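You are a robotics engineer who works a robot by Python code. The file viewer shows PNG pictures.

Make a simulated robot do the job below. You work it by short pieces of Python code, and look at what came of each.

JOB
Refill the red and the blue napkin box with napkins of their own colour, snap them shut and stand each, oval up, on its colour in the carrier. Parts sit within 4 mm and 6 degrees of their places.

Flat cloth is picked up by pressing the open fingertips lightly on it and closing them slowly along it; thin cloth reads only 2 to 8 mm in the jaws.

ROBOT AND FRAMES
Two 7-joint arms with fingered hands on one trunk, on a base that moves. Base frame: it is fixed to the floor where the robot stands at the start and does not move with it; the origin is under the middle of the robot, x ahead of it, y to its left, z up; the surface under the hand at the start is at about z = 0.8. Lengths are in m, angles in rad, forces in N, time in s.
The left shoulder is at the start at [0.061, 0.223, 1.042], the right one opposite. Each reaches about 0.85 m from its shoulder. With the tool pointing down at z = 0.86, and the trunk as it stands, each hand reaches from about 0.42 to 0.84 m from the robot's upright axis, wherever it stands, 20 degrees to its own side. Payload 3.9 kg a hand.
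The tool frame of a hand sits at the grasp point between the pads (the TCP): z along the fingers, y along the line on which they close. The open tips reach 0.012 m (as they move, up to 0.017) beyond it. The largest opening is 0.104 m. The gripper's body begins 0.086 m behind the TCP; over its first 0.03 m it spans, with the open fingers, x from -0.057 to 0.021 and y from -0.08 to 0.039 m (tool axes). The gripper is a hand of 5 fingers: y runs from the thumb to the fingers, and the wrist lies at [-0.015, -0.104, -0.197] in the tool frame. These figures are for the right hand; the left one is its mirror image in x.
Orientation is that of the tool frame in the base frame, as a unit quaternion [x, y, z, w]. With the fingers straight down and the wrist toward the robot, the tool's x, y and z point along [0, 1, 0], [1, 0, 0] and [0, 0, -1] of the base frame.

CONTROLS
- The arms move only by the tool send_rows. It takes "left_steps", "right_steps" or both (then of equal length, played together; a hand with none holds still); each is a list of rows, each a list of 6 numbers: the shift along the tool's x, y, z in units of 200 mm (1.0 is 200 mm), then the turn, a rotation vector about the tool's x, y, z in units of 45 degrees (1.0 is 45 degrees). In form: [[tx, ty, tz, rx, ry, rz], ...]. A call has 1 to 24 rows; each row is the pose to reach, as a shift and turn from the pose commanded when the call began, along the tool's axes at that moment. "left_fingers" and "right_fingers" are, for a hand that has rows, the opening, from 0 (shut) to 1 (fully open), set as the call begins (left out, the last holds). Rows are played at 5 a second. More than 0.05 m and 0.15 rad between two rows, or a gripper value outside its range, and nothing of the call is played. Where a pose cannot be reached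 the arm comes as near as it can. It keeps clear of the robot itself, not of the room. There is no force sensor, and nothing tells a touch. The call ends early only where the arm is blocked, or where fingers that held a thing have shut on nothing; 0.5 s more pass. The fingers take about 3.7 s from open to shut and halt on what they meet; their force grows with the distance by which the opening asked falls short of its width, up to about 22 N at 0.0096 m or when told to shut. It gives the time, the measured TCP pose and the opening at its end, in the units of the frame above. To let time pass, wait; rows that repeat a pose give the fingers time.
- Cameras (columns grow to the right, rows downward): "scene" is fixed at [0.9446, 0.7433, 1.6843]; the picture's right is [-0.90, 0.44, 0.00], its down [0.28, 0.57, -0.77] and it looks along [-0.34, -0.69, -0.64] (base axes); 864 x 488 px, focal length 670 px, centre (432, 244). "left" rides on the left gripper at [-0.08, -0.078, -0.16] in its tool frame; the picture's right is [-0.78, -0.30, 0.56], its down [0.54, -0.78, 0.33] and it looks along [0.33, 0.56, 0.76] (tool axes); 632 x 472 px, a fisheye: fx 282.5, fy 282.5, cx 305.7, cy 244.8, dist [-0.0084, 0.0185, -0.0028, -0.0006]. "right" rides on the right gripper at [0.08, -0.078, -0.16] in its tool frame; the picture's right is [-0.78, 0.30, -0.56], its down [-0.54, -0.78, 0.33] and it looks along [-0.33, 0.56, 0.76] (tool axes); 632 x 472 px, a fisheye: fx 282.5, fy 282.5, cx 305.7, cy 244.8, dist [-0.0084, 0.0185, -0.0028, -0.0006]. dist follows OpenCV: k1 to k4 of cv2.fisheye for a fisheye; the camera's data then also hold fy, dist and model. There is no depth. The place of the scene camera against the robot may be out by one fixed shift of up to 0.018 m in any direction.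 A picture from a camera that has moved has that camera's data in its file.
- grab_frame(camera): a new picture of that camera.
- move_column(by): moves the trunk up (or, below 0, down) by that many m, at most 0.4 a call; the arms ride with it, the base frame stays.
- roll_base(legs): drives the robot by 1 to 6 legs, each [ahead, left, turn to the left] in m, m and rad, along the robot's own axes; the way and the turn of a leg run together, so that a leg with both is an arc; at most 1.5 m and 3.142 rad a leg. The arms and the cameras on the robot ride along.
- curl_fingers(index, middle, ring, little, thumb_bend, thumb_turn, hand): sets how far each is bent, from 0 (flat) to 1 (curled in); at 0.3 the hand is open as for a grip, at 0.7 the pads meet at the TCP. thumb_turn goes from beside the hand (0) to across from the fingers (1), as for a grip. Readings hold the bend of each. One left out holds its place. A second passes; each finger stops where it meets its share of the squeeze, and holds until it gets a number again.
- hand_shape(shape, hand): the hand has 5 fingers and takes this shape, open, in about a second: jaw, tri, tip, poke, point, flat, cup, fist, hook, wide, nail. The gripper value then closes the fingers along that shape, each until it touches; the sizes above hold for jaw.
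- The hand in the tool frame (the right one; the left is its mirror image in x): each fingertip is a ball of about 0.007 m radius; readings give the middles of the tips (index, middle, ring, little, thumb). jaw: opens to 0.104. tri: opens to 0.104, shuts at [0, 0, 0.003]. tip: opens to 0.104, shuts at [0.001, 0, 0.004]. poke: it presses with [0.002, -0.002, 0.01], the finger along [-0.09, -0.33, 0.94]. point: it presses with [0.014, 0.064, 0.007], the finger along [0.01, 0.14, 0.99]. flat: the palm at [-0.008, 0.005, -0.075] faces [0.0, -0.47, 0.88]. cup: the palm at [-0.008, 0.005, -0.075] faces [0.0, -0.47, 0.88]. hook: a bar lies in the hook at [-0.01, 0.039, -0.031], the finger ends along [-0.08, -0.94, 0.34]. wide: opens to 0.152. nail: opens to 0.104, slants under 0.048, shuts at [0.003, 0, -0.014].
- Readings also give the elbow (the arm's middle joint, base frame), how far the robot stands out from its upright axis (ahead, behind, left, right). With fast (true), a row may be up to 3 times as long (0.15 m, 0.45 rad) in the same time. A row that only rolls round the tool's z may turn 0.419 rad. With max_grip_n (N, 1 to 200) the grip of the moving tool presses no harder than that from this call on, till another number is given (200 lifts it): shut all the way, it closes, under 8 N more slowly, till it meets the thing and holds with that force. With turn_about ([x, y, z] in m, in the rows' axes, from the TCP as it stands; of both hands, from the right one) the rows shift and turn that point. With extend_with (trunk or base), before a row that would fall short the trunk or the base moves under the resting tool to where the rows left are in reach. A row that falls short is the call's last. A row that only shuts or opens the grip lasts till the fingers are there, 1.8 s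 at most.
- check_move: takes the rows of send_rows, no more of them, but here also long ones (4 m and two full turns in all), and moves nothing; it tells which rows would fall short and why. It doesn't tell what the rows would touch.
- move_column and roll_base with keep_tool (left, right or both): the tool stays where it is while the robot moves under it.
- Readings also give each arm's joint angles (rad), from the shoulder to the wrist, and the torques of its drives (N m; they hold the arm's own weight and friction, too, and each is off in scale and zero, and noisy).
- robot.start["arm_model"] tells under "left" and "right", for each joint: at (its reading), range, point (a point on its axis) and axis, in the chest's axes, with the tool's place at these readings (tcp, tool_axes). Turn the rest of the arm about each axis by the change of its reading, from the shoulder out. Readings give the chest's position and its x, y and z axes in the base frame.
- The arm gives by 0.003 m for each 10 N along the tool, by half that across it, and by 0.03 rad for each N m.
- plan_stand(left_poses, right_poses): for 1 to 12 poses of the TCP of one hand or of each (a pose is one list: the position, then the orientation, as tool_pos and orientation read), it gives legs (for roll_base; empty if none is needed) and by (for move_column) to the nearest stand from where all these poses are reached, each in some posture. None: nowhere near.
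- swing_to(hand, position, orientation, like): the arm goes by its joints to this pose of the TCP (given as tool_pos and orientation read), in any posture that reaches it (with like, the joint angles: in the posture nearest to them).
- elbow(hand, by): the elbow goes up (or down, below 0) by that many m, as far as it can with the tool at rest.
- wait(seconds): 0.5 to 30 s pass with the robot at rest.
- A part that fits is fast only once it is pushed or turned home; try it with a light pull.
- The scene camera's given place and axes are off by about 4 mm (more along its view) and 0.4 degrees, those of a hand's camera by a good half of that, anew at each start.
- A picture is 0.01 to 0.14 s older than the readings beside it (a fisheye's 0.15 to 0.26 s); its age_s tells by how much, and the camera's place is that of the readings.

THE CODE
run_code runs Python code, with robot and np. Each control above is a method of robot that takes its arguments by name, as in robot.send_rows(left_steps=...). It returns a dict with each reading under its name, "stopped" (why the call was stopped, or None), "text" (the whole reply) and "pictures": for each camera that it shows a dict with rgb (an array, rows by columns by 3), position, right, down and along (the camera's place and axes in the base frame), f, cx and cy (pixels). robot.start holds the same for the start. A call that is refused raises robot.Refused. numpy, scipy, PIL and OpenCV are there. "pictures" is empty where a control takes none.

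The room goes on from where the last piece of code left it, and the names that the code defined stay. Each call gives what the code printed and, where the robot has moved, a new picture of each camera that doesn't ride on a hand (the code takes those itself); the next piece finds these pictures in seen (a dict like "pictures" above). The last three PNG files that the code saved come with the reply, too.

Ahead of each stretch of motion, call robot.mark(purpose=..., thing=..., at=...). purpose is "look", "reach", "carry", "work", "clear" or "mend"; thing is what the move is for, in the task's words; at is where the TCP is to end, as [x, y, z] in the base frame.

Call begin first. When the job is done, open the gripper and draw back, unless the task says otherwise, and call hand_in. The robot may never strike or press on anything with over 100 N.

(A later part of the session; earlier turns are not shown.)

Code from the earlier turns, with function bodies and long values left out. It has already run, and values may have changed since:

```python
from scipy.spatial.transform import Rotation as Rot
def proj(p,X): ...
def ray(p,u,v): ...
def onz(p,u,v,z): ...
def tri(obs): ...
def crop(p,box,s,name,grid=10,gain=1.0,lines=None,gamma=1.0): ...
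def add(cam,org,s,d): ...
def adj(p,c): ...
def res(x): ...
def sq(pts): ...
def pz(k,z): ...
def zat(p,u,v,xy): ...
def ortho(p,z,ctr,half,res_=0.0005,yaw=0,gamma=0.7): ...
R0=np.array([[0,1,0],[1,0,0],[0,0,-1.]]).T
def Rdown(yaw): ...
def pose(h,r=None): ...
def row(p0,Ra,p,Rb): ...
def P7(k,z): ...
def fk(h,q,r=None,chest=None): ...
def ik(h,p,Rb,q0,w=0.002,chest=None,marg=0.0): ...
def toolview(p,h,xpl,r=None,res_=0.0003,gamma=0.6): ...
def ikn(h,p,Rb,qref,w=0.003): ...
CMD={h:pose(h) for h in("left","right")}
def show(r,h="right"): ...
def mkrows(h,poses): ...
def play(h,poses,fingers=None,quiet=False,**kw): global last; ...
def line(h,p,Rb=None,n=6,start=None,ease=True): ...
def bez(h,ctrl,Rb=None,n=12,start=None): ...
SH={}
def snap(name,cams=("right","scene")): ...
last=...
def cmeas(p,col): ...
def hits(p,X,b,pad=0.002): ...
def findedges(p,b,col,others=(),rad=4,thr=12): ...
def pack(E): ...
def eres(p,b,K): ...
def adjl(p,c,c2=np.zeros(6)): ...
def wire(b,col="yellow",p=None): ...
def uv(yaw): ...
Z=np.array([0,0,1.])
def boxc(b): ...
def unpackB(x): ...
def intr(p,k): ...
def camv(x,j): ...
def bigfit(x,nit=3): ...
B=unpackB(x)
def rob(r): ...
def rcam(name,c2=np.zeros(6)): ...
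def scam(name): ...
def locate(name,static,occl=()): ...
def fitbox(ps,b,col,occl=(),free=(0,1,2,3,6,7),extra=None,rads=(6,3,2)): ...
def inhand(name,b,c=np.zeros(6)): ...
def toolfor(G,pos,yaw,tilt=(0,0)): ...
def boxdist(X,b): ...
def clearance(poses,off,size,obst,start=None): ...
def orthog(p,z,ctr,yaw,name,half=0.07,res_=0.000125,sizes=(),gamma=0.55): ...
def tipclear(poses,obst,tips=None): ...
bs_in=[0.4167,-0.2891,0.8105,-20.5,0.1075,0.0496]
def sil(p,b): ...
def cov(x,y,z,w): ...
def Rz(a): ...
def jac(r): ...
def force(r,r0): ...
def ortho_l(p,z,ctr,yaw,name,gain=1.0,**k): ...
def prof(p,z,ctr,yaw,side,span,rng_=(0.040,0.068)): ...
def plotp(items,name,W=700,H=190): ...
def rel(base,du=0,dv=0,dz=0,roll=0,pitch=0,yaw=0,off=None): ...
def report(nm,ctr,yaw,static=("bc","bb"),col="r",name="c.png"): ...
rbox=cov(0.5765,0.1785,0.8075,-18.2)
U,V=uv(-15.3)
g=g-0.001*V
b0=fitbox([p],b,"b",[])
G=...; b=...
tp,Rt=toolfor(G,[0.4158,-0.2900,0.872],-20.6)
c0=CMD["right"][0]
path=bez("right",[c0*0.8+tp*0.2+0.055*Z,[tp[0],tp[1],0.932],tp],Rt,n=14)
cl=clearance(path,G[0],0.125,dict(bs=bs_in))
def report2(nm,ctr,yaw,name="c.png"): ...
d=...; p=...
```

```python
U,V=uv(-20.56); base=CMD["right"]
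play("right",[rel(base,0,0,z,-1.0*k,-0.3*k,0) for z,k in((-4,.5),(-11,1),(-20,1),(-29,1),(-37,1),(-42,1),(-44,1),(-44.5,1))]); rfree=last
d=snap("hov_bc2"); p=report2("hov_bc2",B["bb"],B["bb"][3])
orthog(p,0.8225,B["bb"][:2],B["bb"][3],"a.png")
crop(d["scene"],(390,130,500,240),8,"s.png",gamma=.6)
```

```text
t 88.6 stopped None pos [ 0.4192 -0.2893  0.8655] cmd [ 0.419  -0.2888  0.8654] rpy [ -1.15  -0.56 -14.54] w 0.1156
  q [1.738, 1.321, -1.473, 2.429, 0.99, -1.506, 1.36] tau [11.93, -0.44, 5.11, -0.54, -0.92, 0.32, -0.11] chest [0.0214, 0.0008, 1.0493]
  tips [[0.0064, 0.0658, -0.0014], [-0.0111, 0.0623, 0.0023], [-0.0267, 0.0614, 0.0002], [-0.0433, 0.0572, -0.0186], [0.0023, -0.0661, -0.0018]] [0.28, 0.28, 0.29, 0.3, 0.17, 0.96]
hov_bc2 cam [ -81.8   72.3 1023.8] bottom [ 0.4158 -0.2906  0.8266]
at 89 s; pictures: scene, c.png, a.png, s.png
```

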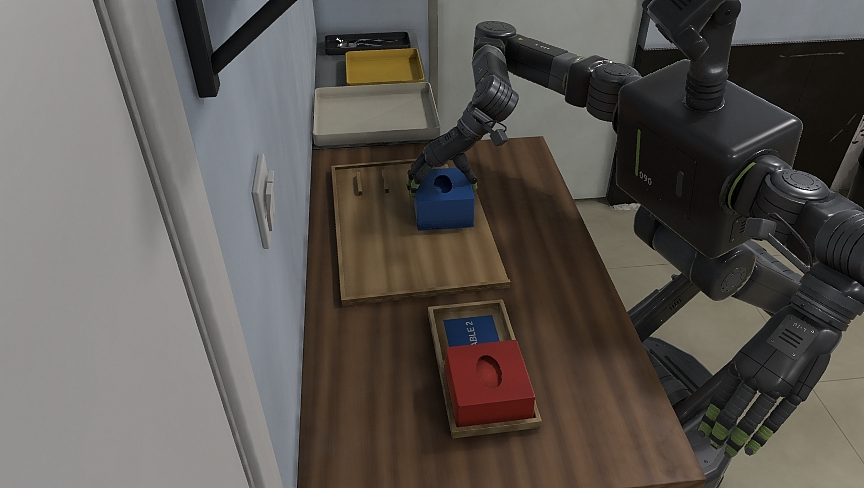

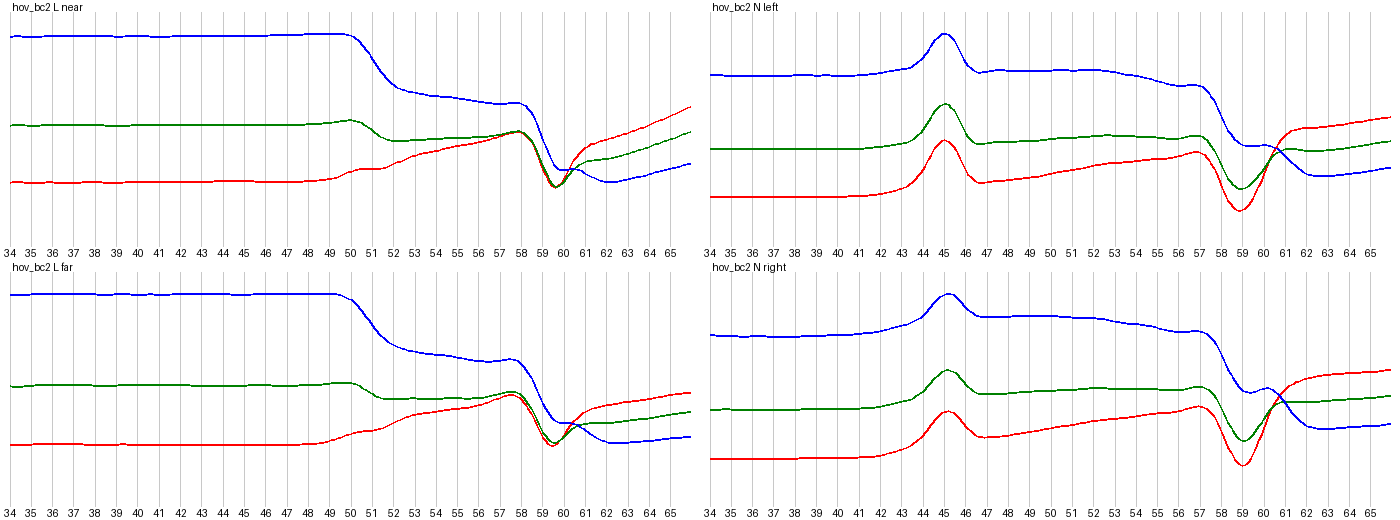

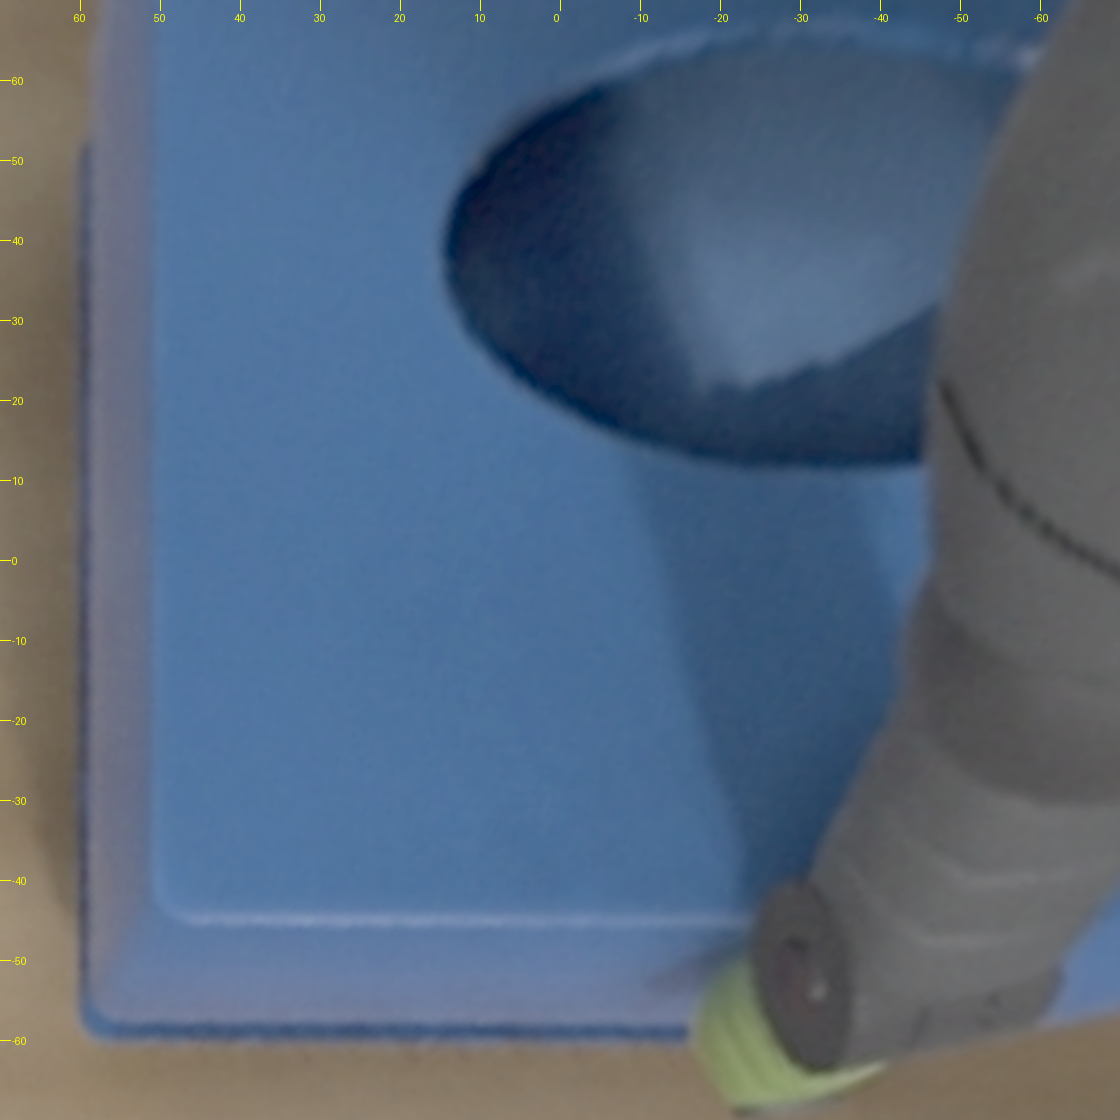

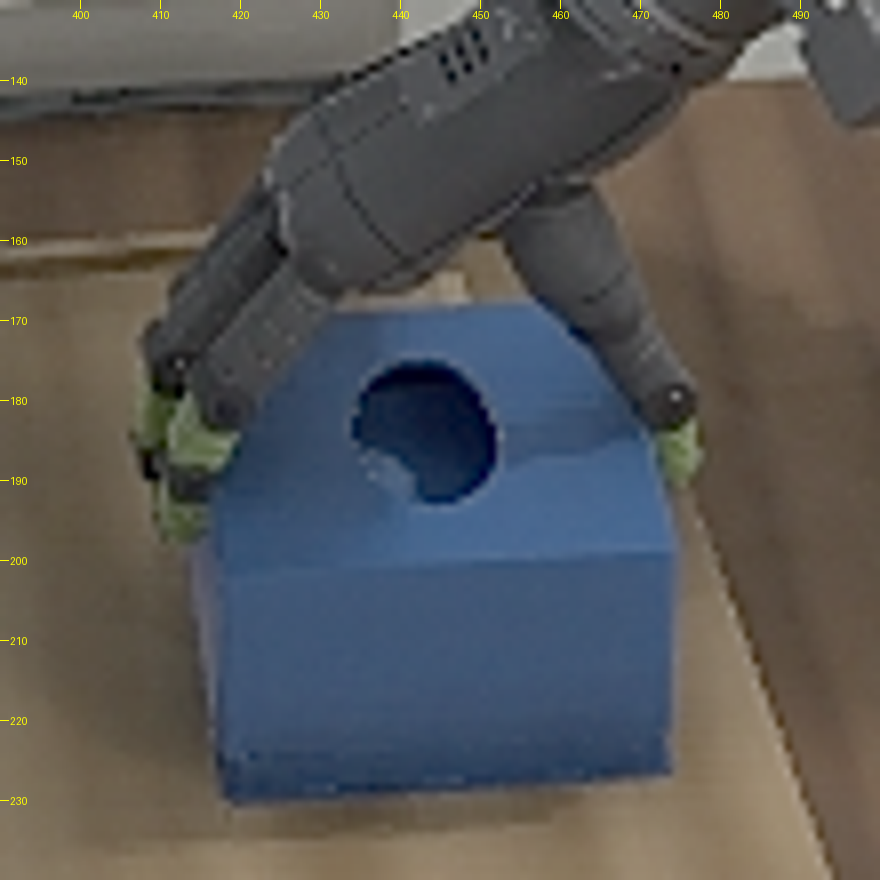

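```python
robot.mark(purpose="work",thing="blue napkin box: snap shut",at=[0.419,-0.289,0.848])
play("right",[rel(base,0.1,0.45,z,-0.7,-0.15,0) for z in(-46,-48.5,-51,-53.5,-55)]); print(force(last,rfree))
d=snap("on_bc"); p=report2("on_bc",B["bb"],B["bb"][3])
crop(d["scene"],(390,130,500,240),8,"s.png",gamma=.6)
```

```text
t 90.1 stopped None pos [ 0.4181 -0.2896  0.8546] cmd [ 0.4193 -0.2887  0.8549] rpy [ -0.62  -0.24 -14.63] w 0.1161
  q [1.751, 1.328, -1.536, 2.429, 0.958, -1.468, 1.379] tau [11.62, 0.65, 5.14, -0.19, -0.95, 0.32, -0.1] chest [0.0216, 0.0006, 1.0496]
  tips [[0.0064, 0.0658, -0.0014], [-0.0111, 0.0623, 0.0023], [-0.0267, 0.0614, 0.0002], [-0.0433, 0.0572, -0.0186], [0.0023, -0.0661, -0.0018]] [0.28, 0.28, 0.29, 0.3, 0.16, 0.96]
[ 1.66  0.71  0.03 -0.12  0.33 -0.07]
on_bc cam [ -80.9   71.5 1011.4] bottom [ 0.4146 -0.2905  0.8157]
at 90 s; pictures: scene, c.png, s.png
```

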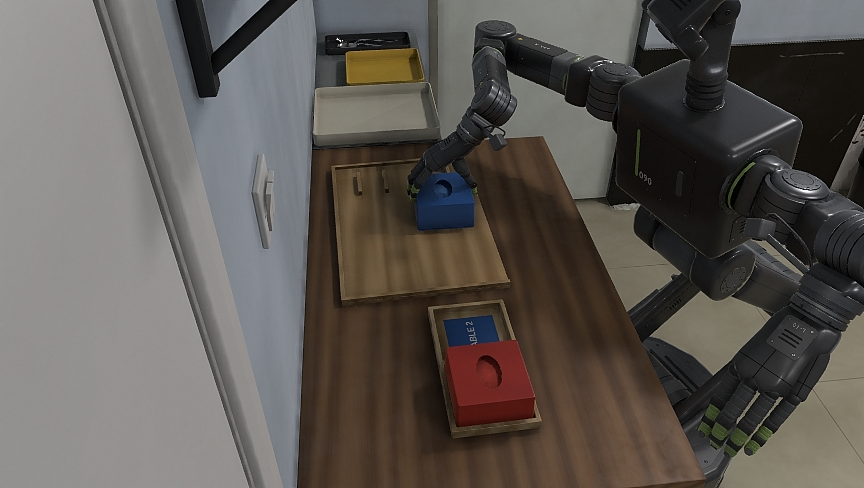

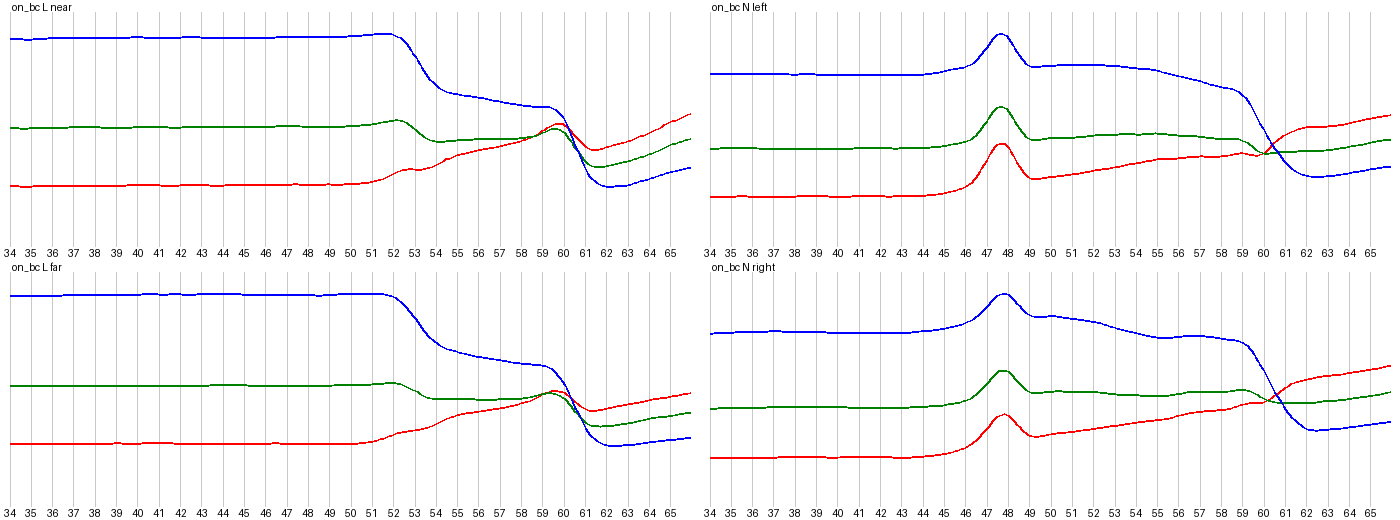

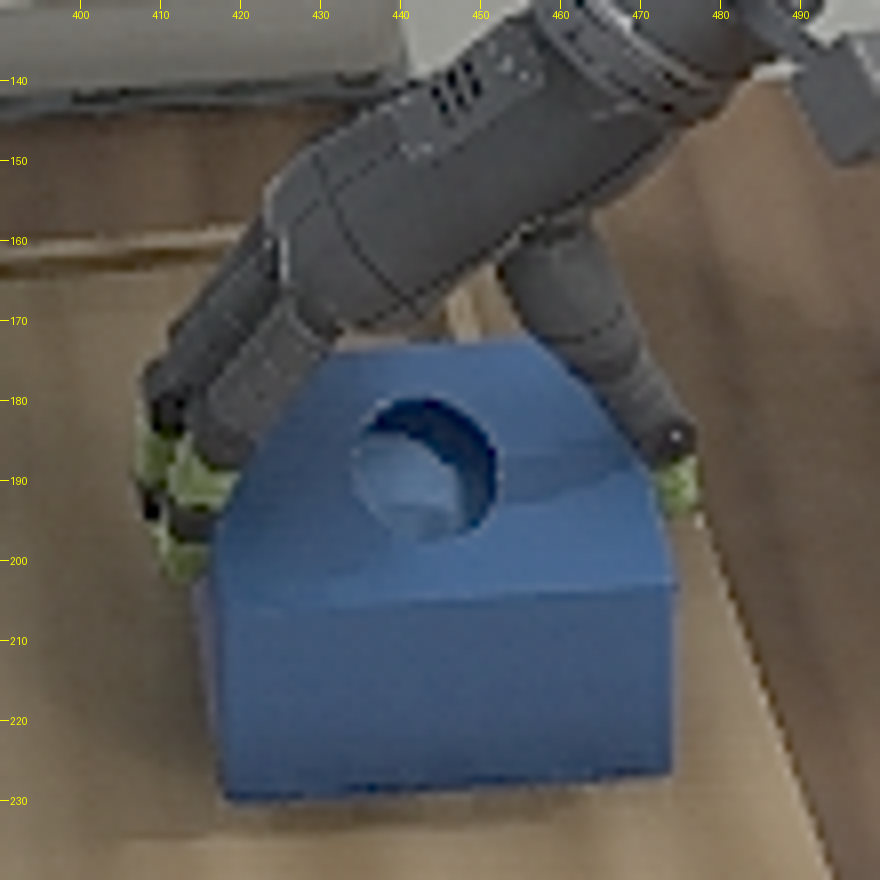

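```python
play("right",[rel(base,0.1,0.45,z,-0.7,-0.15,0) for z in(-58.5,-62,-65.5,-68.5,-70.5)],max_grip_n=22); print(force(last,rfree))
d=snap("on_bc2"); p=rcam("on_bc2"); pp,Rm=pose("right"); print(pp+Rm@G[0])
crop(p,(130,140,420,440),4,"b.png",gamma=.6)
crop(d["scene"],(390,130,500,240),8,"s.png",gamma=.6)
```

```text
t 91.5 stopped None pos [ 0.4192 -0.2896  0.8487] cmd [ 0.4193 -0.2887  0.8394] rpy [ -0.72  -0.74 -14.38] w 0.117
  q [1.73, 1.328, -1.541, 2.426, 0.93, -1.454, 1.384] tau [3.15, 0.04, -0.13, -0.48, 0.82, 0.26, -0.12] chest [0.0204, 0.0015, 1.0486]
  tips [[0.0049, 0.0657, -0.0032], [-0.0114, 0.0634, 0.0028], [-0.028, 0.0615, -0.0007], [-0.0436, 0.058, -0.0196], [0.002, -0.0653, -0.0016]] [0.27, 0.28, 0.28, 0.28, 0.16, 0.96]
[-0.81 -0.47 18.81 -0.26  0.22 -0.07]
[ 0.41603506 -0.29062115  0.80981892]
at 92 s; pictures: scene, b.png, s.png
```

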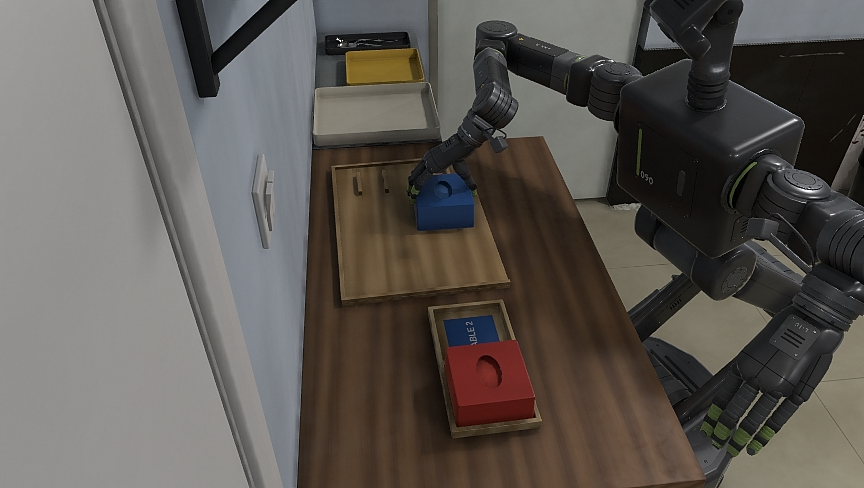

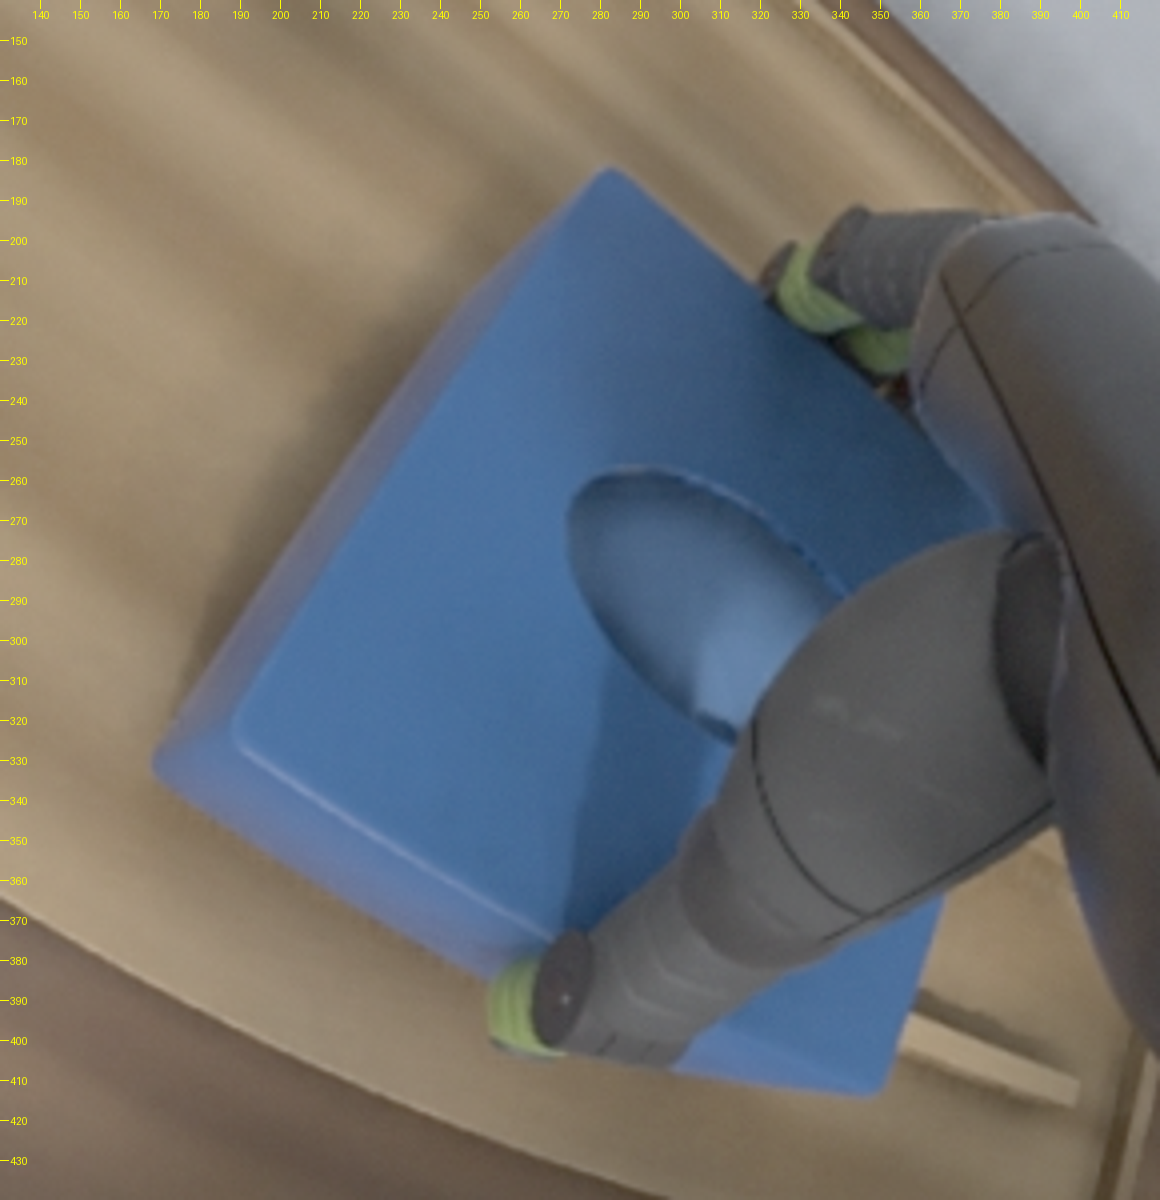

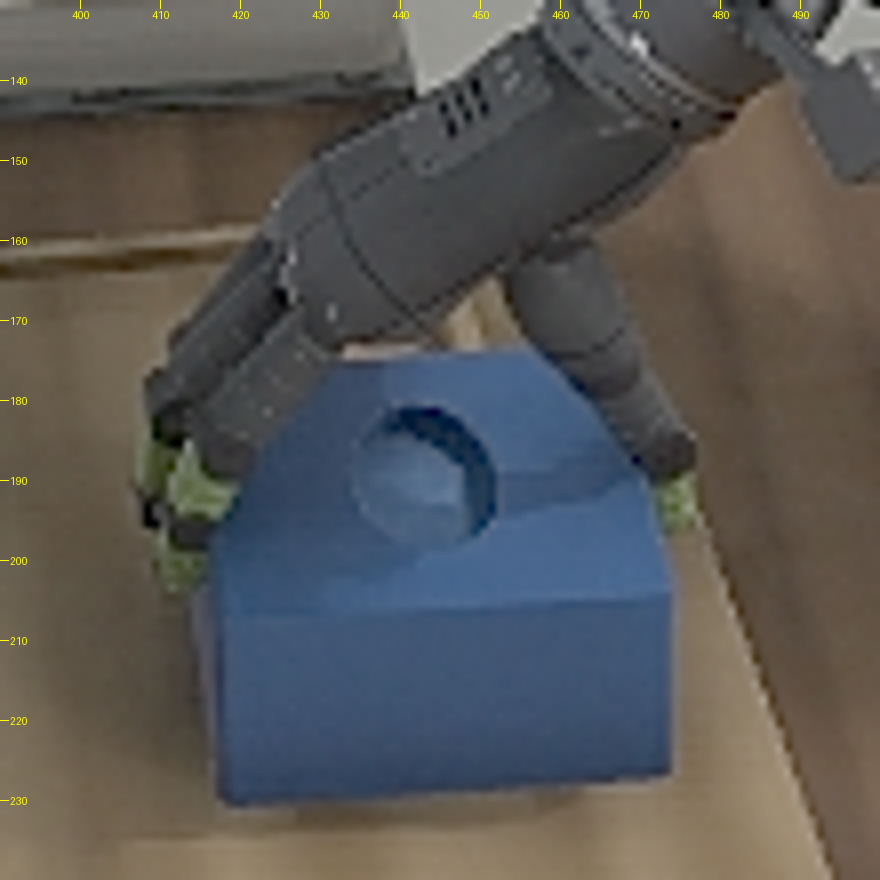

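```python
robot.mark(purpose="work",thing="blue napkin box: light pull to check the snap",at=[0.419,-0.289,0.866])
play("right",[rel(base,0.1,0.45,z,-0.7,-0.15,0) for z in(-65,-59,-54,-49,-45.5,-44)]); print(force(last,rfree))
d=snap("pull_bc"); p=rcam("pull_bc"); pp,Rm=pose("right"); bp=pp+Rm@G[0]
BOX=[0.1203,0.0607,0,0,0.1164]
bref=fitbox([rcam("on_bc2")],[0.416,-0.2906,0.808,-20.5]+BOX,"b",[])
b=fitbox([p],[bp[0],bp[1],bp[2]-0.0013,-20.5]+BOX,"b",[],rads=(8,6,3,2)); G=inhand("pull_bc",b); print(G)
crop(p,(130,140,420,440),4,"b.png",gamma=.6,lines=wire(b,p=p))
crop(d["scene"],(390,130,500,240),8,"s.png",gamma=.6)
```

```text
t 93.1 stopped None pos [ 0.4193 -0.289   0.8669] cmd [ 0.4193 -0.2887  0.8659] rpy [ -0.65  -0.65 -14.54] w 0.1154
  q [1.763, 1.328, -1.501, 2.428, 0.993, -1.491, 1.363] tau [12.72, 0.43, 5.83, -0.46, -0.97, 0.32, -0.13] chest [0.021, -0.0, 1.049]
  tips [[0.0046, 0.0663, -0.0031], [-0.0103, 0.0643, 0.0031], [-0.028, 0.0615, -0.0007], [-0.0436, 0.058, -0.0196], [0.0013, -0.0644, -0.0012]] [0.27, 0.27, 0.28, 0.28, 0.38, 0.96]
[ 1.11  0.86 -2.84 -0.15 -0.04 -0.1 ]
box [  0.4175  -0.2903   0.8097 -20.19     0.1203   0.0607   0.0814   0.3873   0.1164] n [85] rms [0.07] sd [0.0001 0.0001 0.0002 0.1436 0.3539 0.3522]
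box [  0.42    -0.2905   0.8226 -21.0654   0.1203   0.0607  -0.4582  -0.1899   0.1164] n [81] rms [0.08] sd [0.0001 0.0001 0.0002 0.1498 0.3814 0.3821]
(array([-0.00078692,  0.00050129,  0.04427959]), array([[-0.1135833 ,  0.9935238 , -0.00304983],
       [ 0.99348464,  0.11360659,  0.00904479],
       [ 0.00933269, -0.00200262, -0.99995444]]))
at 93 s; pictures: scene, b.png, s.png
```

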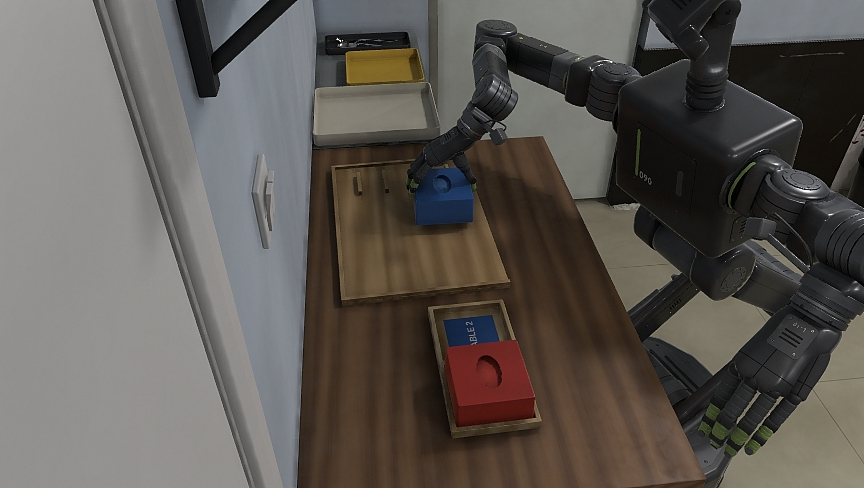

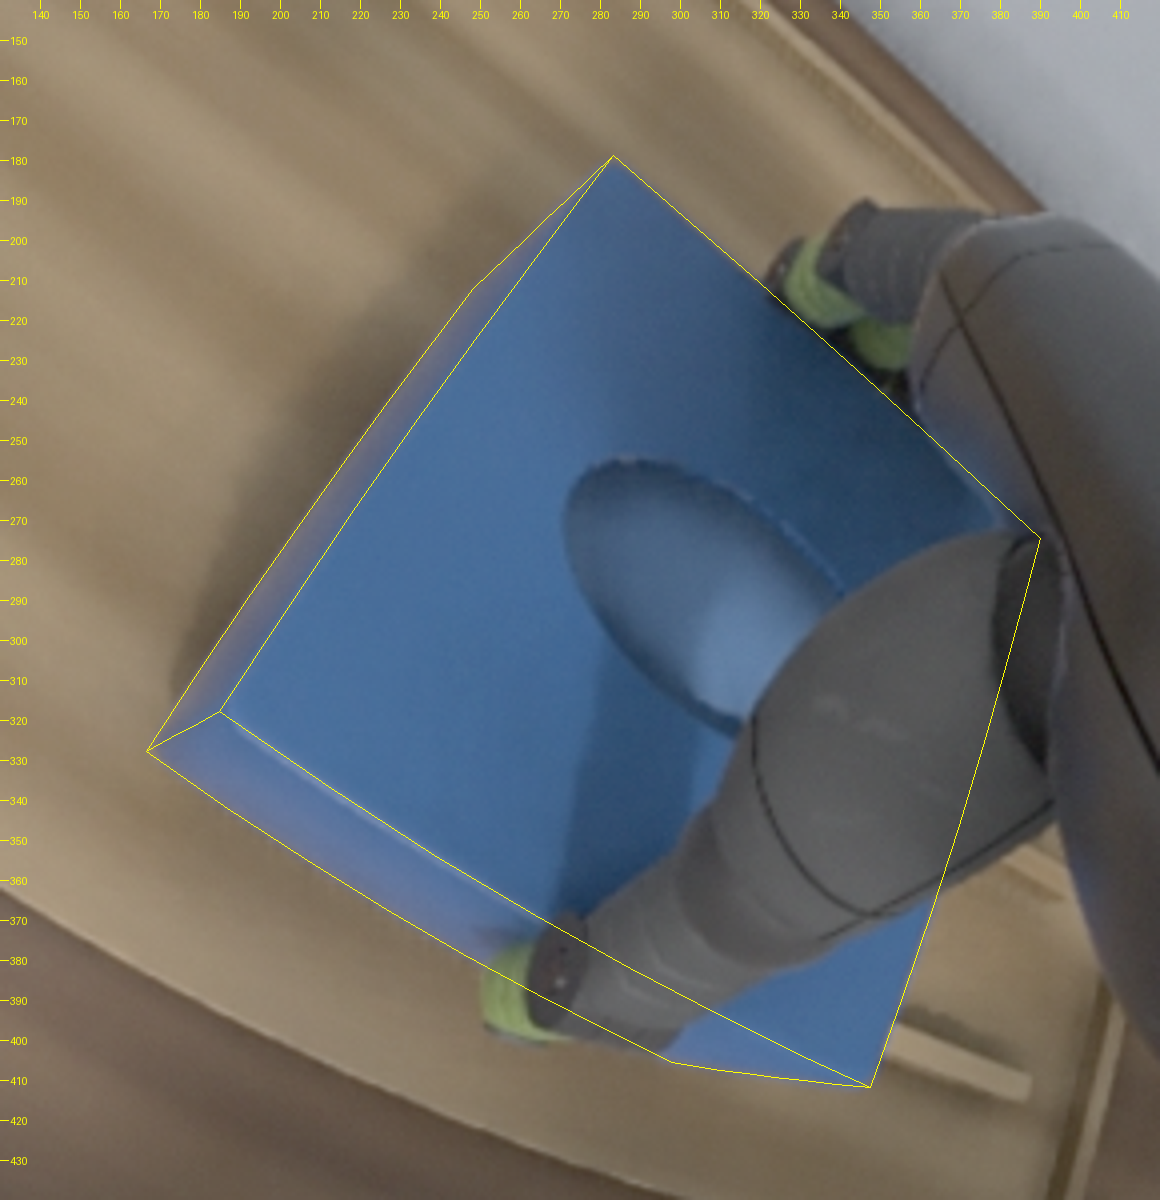

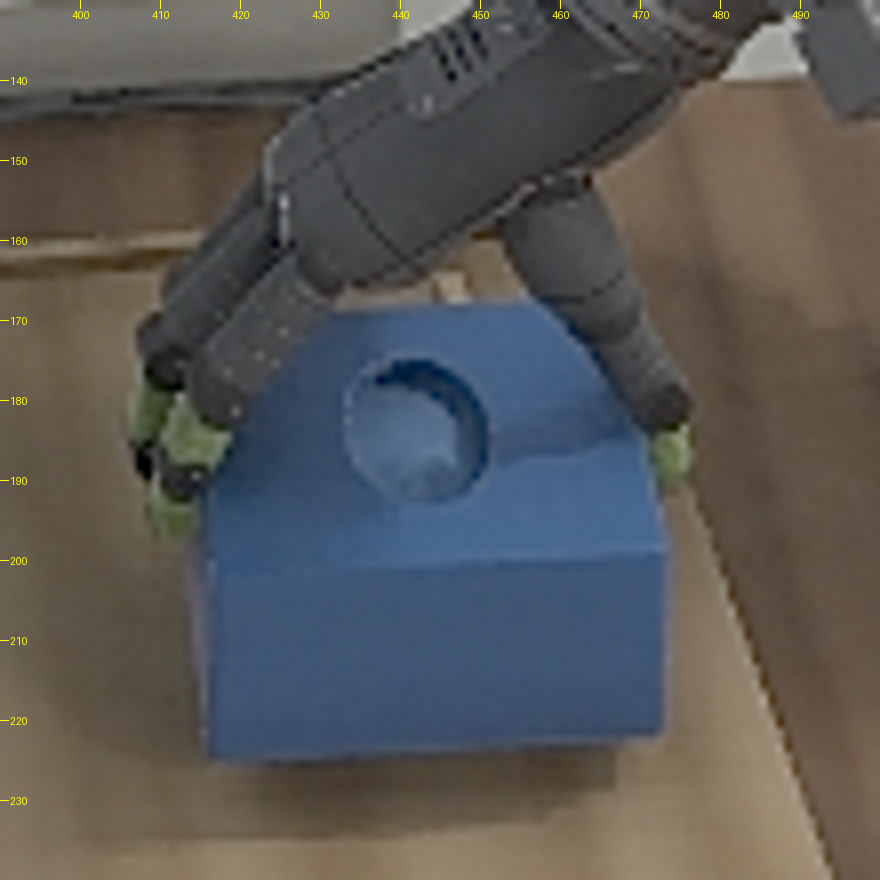

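```python
G=(np.array([-0.0008,0.0,0.0425]),G[1])
c0,Ra=CMD["right"]; U,V=uv(-18.2)
tp,Rt=toolfor(G,[0.5337,0.0535,0.832],-18.1); print(tp,Rot.from_matrix(Rt@R0.T).as_euler("xyz",degrees=True))
path=bez("right",[c0+0.04*V+0.035*Z,tp-0.1*V+0.03*Z,tp+0.025*Z,tp+0.001*Z],Rt,n=18)+[(tp,Rt)]
print(clearance(path,G[0],0.121,dict(rbox=rbox,ca=[0.5347,0.0537,0.8,-18.2,0.139,0.022])))
ck=robot.check_move(right_steps=mkrows("right",path))["text"]; print(ck)
BP=[0.5347,0.0537]
if ck.startswith("every row"):
    robot.mark(purpose="carry",thing="blue napkin box to the blue place in the carrier",at=[tp[0],tp[1],0.848])
    play("right",path)
    d=snap("hov_bbox"); p=rcam("hov_bbox")
    crop(p,(100,140,420,440),4,"b.png",gamma=.6)
    orthog(p,0.8205,BP,-18.2,"a.png",half=0.08,res_=0.00014)
    crop(d["scene"],(415,240,555,395),7,"s.png",gamma=.6)
    cp=p["position"]-np.r_[BP,0]; print(cp@U,cp@V,cp[2])
```

```text
[0.53350999 0.05448784 0.87449562] [ -0.1747497   -0.51823526 -11.57647038]
{'rbox': 0.0049, 'ca': 0.0093}
every row is in reach
right fingertips at the last pose, as now bent (base frame): [[0.601, 0.046, 0.877], [0.594, 0.03, 0.871], [0.589, 0.014, 0.875], [0.582, 0.0, 0.894], [0.472, 0.069, 0.874]]
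t 97.9 stopped None pos [0.5341 0.0535 0.8736] cmd [0.5335 0.0545 0.8745] rpy [ -0.36  -0.44 -11.61] w 0.1144
  q [1.822, 0.117, -1.56, 1.627, 0.993, -1.67, 1.672] tau [24.49, 0.88, 6.47, -0.33, -0.93, -0.01, -0.14] chest [0.023, 0.0015, 1.049]
  tips [[0.0046, 0.0663, -0.0031], [-0.0103, 0.0643, 0.0031], [-0.028, 0.0615, -0.0007], [-0.0419, 0.0588, -0.0197], [0.0013, -0.0644, -0.0012]] [0.26, 0.27, 0.28, 0.28, 0.38, 0.96]
-0.08654045858740556 0.06903336485215664 1.0331747133857534
at 98 s; pictures: scene, b.png, a.png, s.png
```

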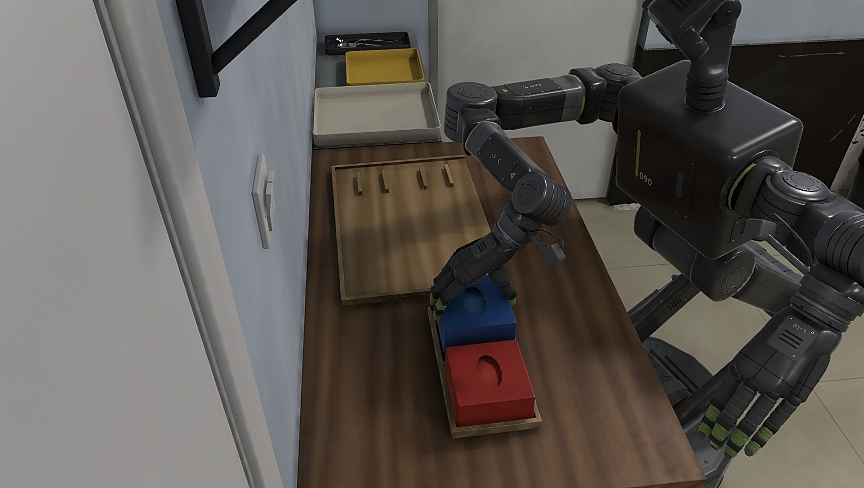

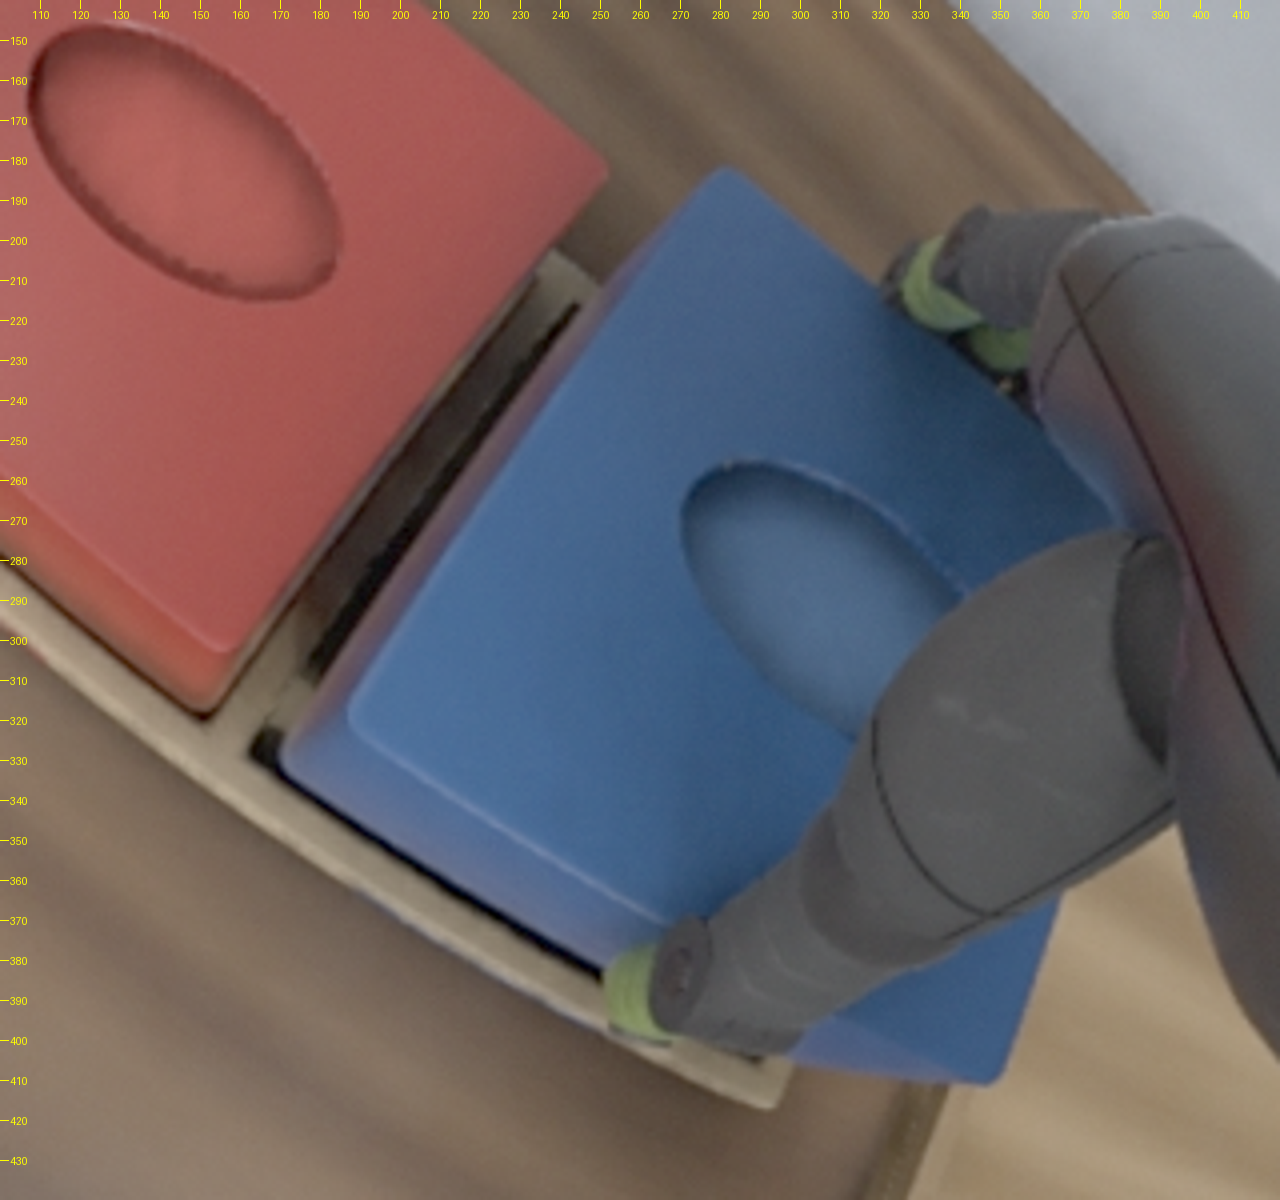

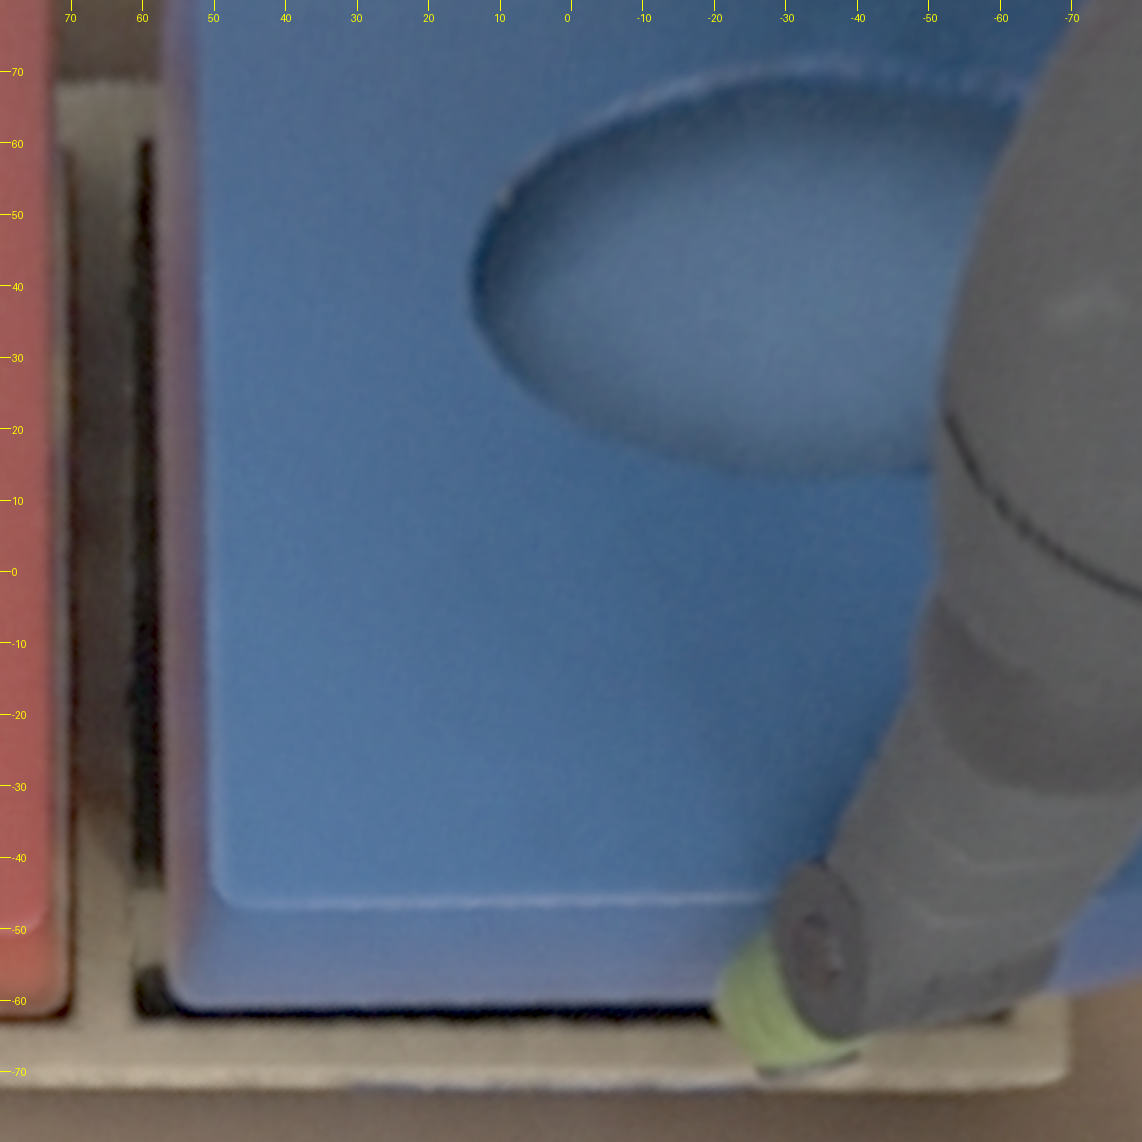

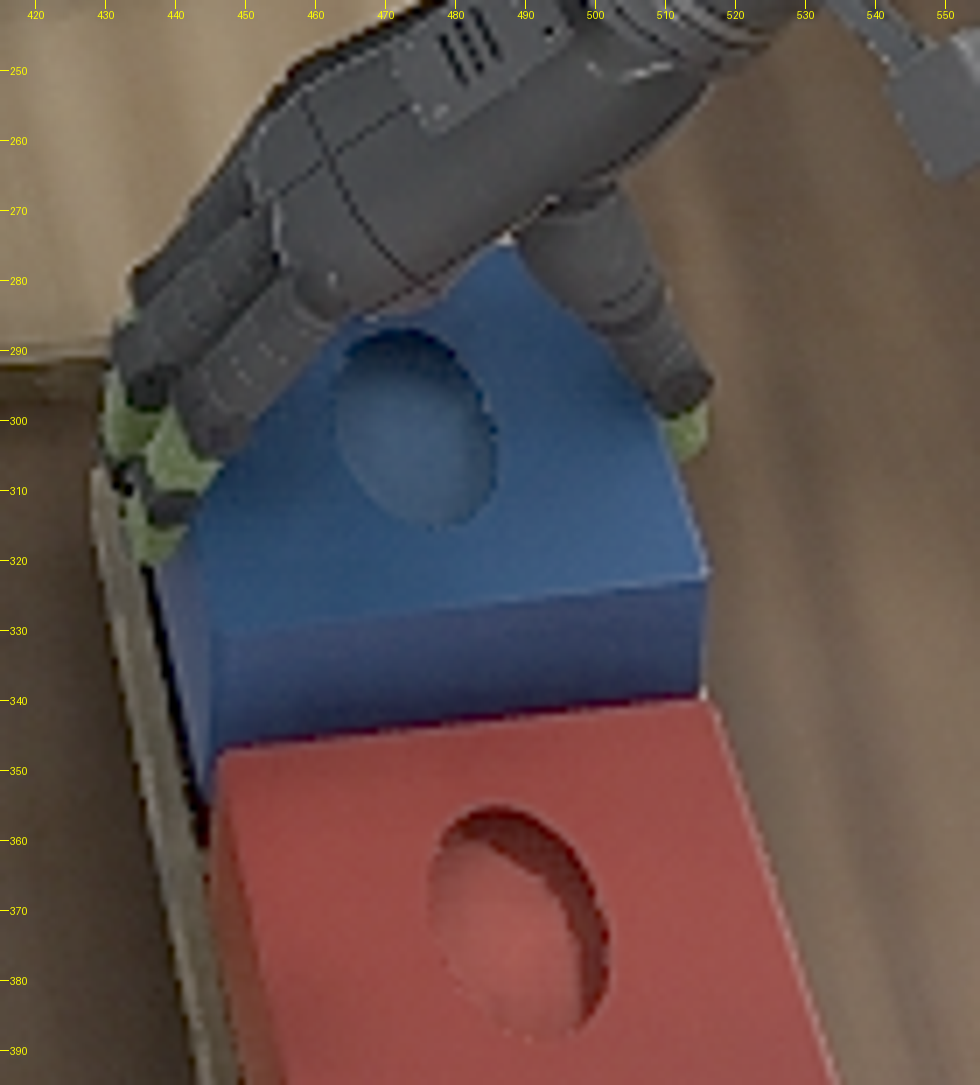

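```python
base=CMD["right"]
play("right",[rel(base,0.6,2.1,z,0,0,-0.9) for z in(-4,-7.5,-8.5)]); rfree=last
d=snap("hov_bbox2"); p=rcam("hov_bbox2")
orthog(p,0.8205,BP,-18.2,"a.png",half=0.08,res_=0.00014)
```

```text
t 98.8 stopped None pos [0.5356 0.0553 0.8664] cmd [0.5348 0.0563 0.866 ] rpy [ -0.36  -0.45 -12.18] w 0.1151
  q [1.808, 0.108, -1.569, 1.614, 0.981, -1.669, 1.686] tau [23.77, 0.27, 6.3, -0.43, -1.08, 0.13, -0.16] chest [0.023, 0.0015, 1.049]
  tips [[0.0046, 0.0663, -0.0031], [-0.0103, 0.0643, 0.0031], [-0.0273, 0.0631, -0.0011], [-0.042, 0.0583, -0.0214], [0.0013, -0.0644, -0.0012]] [0.26, 0.27, 0.28, 0.29, 0.38, 0.96]
at 99 s; pictures: scene, a.png
```

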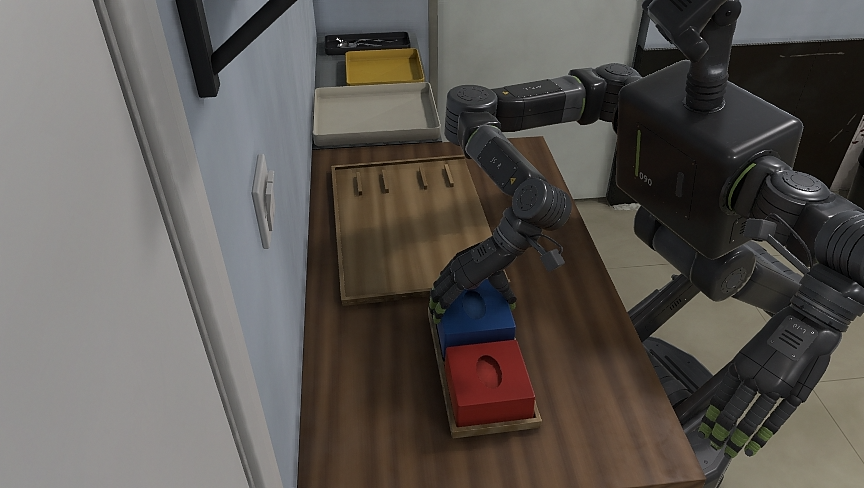

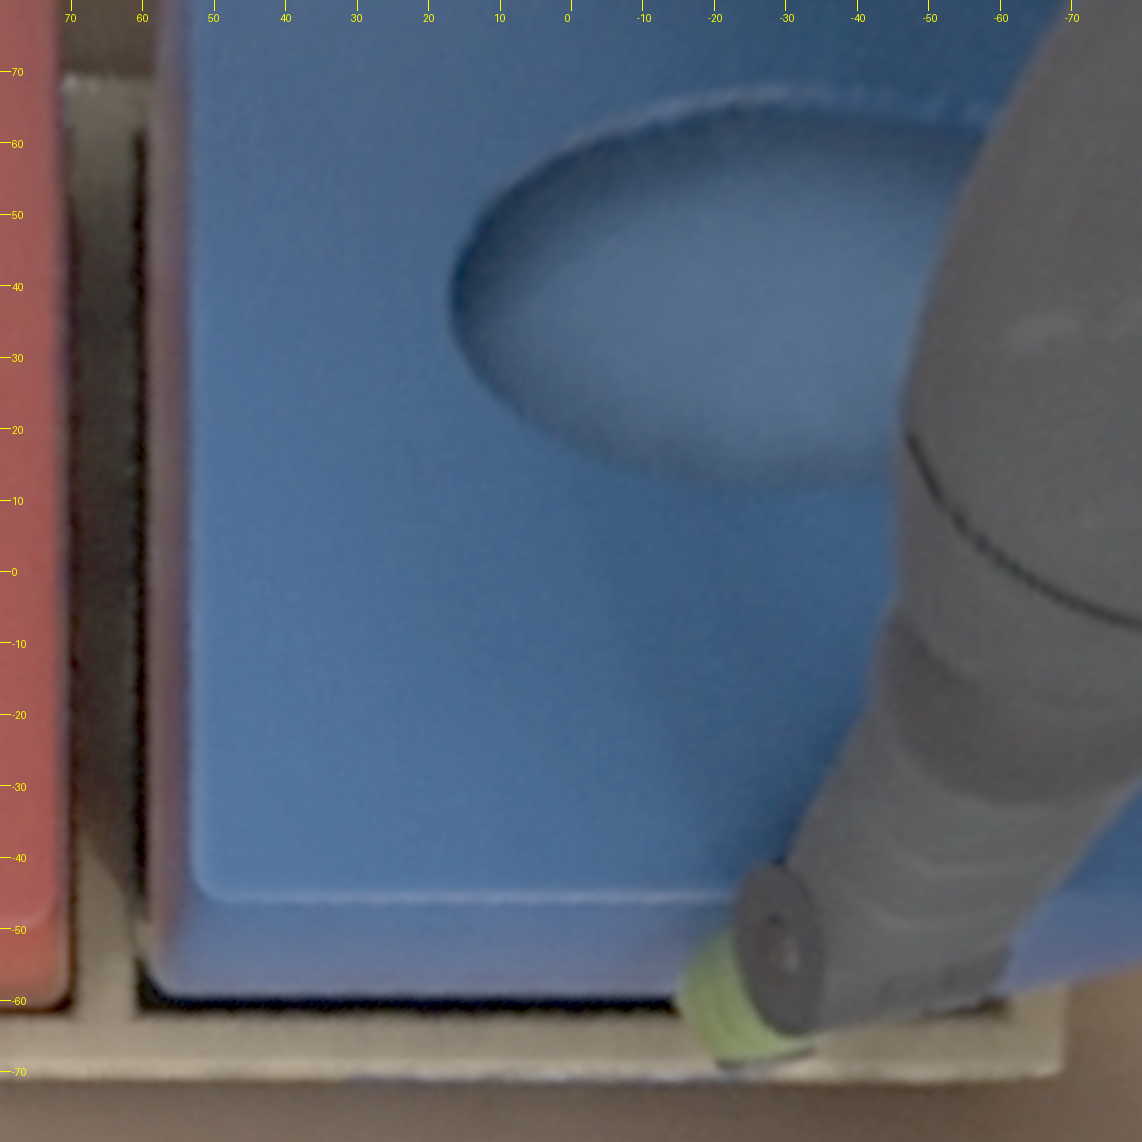

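```python
play("right",[rel(base,0.5,1.9,z,0,0,-0.95) for z in(-12,-17,-22,-25.5,-27.5)]); print(force(last,rfree))
d=snap("in_bbox"); p=rcam("in_bbox")
orthog(p,0.8205,BP,-18.2,"a.png",half=0.08,res_=0.00014)
crop(d["scene"],(415,260,555,445),6,"s.png",gamma=.6)
```

```text
t 99.9 stopped None pos [0.5357 0.0561 0.8493] cmd [0.5346 0.0561 0.847 ] rpy [ -0.13  -0.34 -12.34] w 0.1154
  q [1.777, 0.106, -1.588, 1.616, 0.949, -1.651, 1.702] tau [21.03, -0.44, 5.51, -0.45, -0.73, 0.12, -0.2] chest [0.0225, 0.0014, 1.0491]
  tips [[0.0046, 0.0663, -0.0031], [-0.0103, 0.0643, 0.0031], [-0.0273, 0.0631, -0.0011], [-0.0424, 0.059, -0.0208], [0.0013, -0.0644, -0.0012]] [0.26, 0.27, 0.28, 0.29, 0.38, 0.96]
[-0.19 -0.84  3.47  0.14 -0.05  0.07]
at 100 s; pictures: scene, a.png, s.png
```

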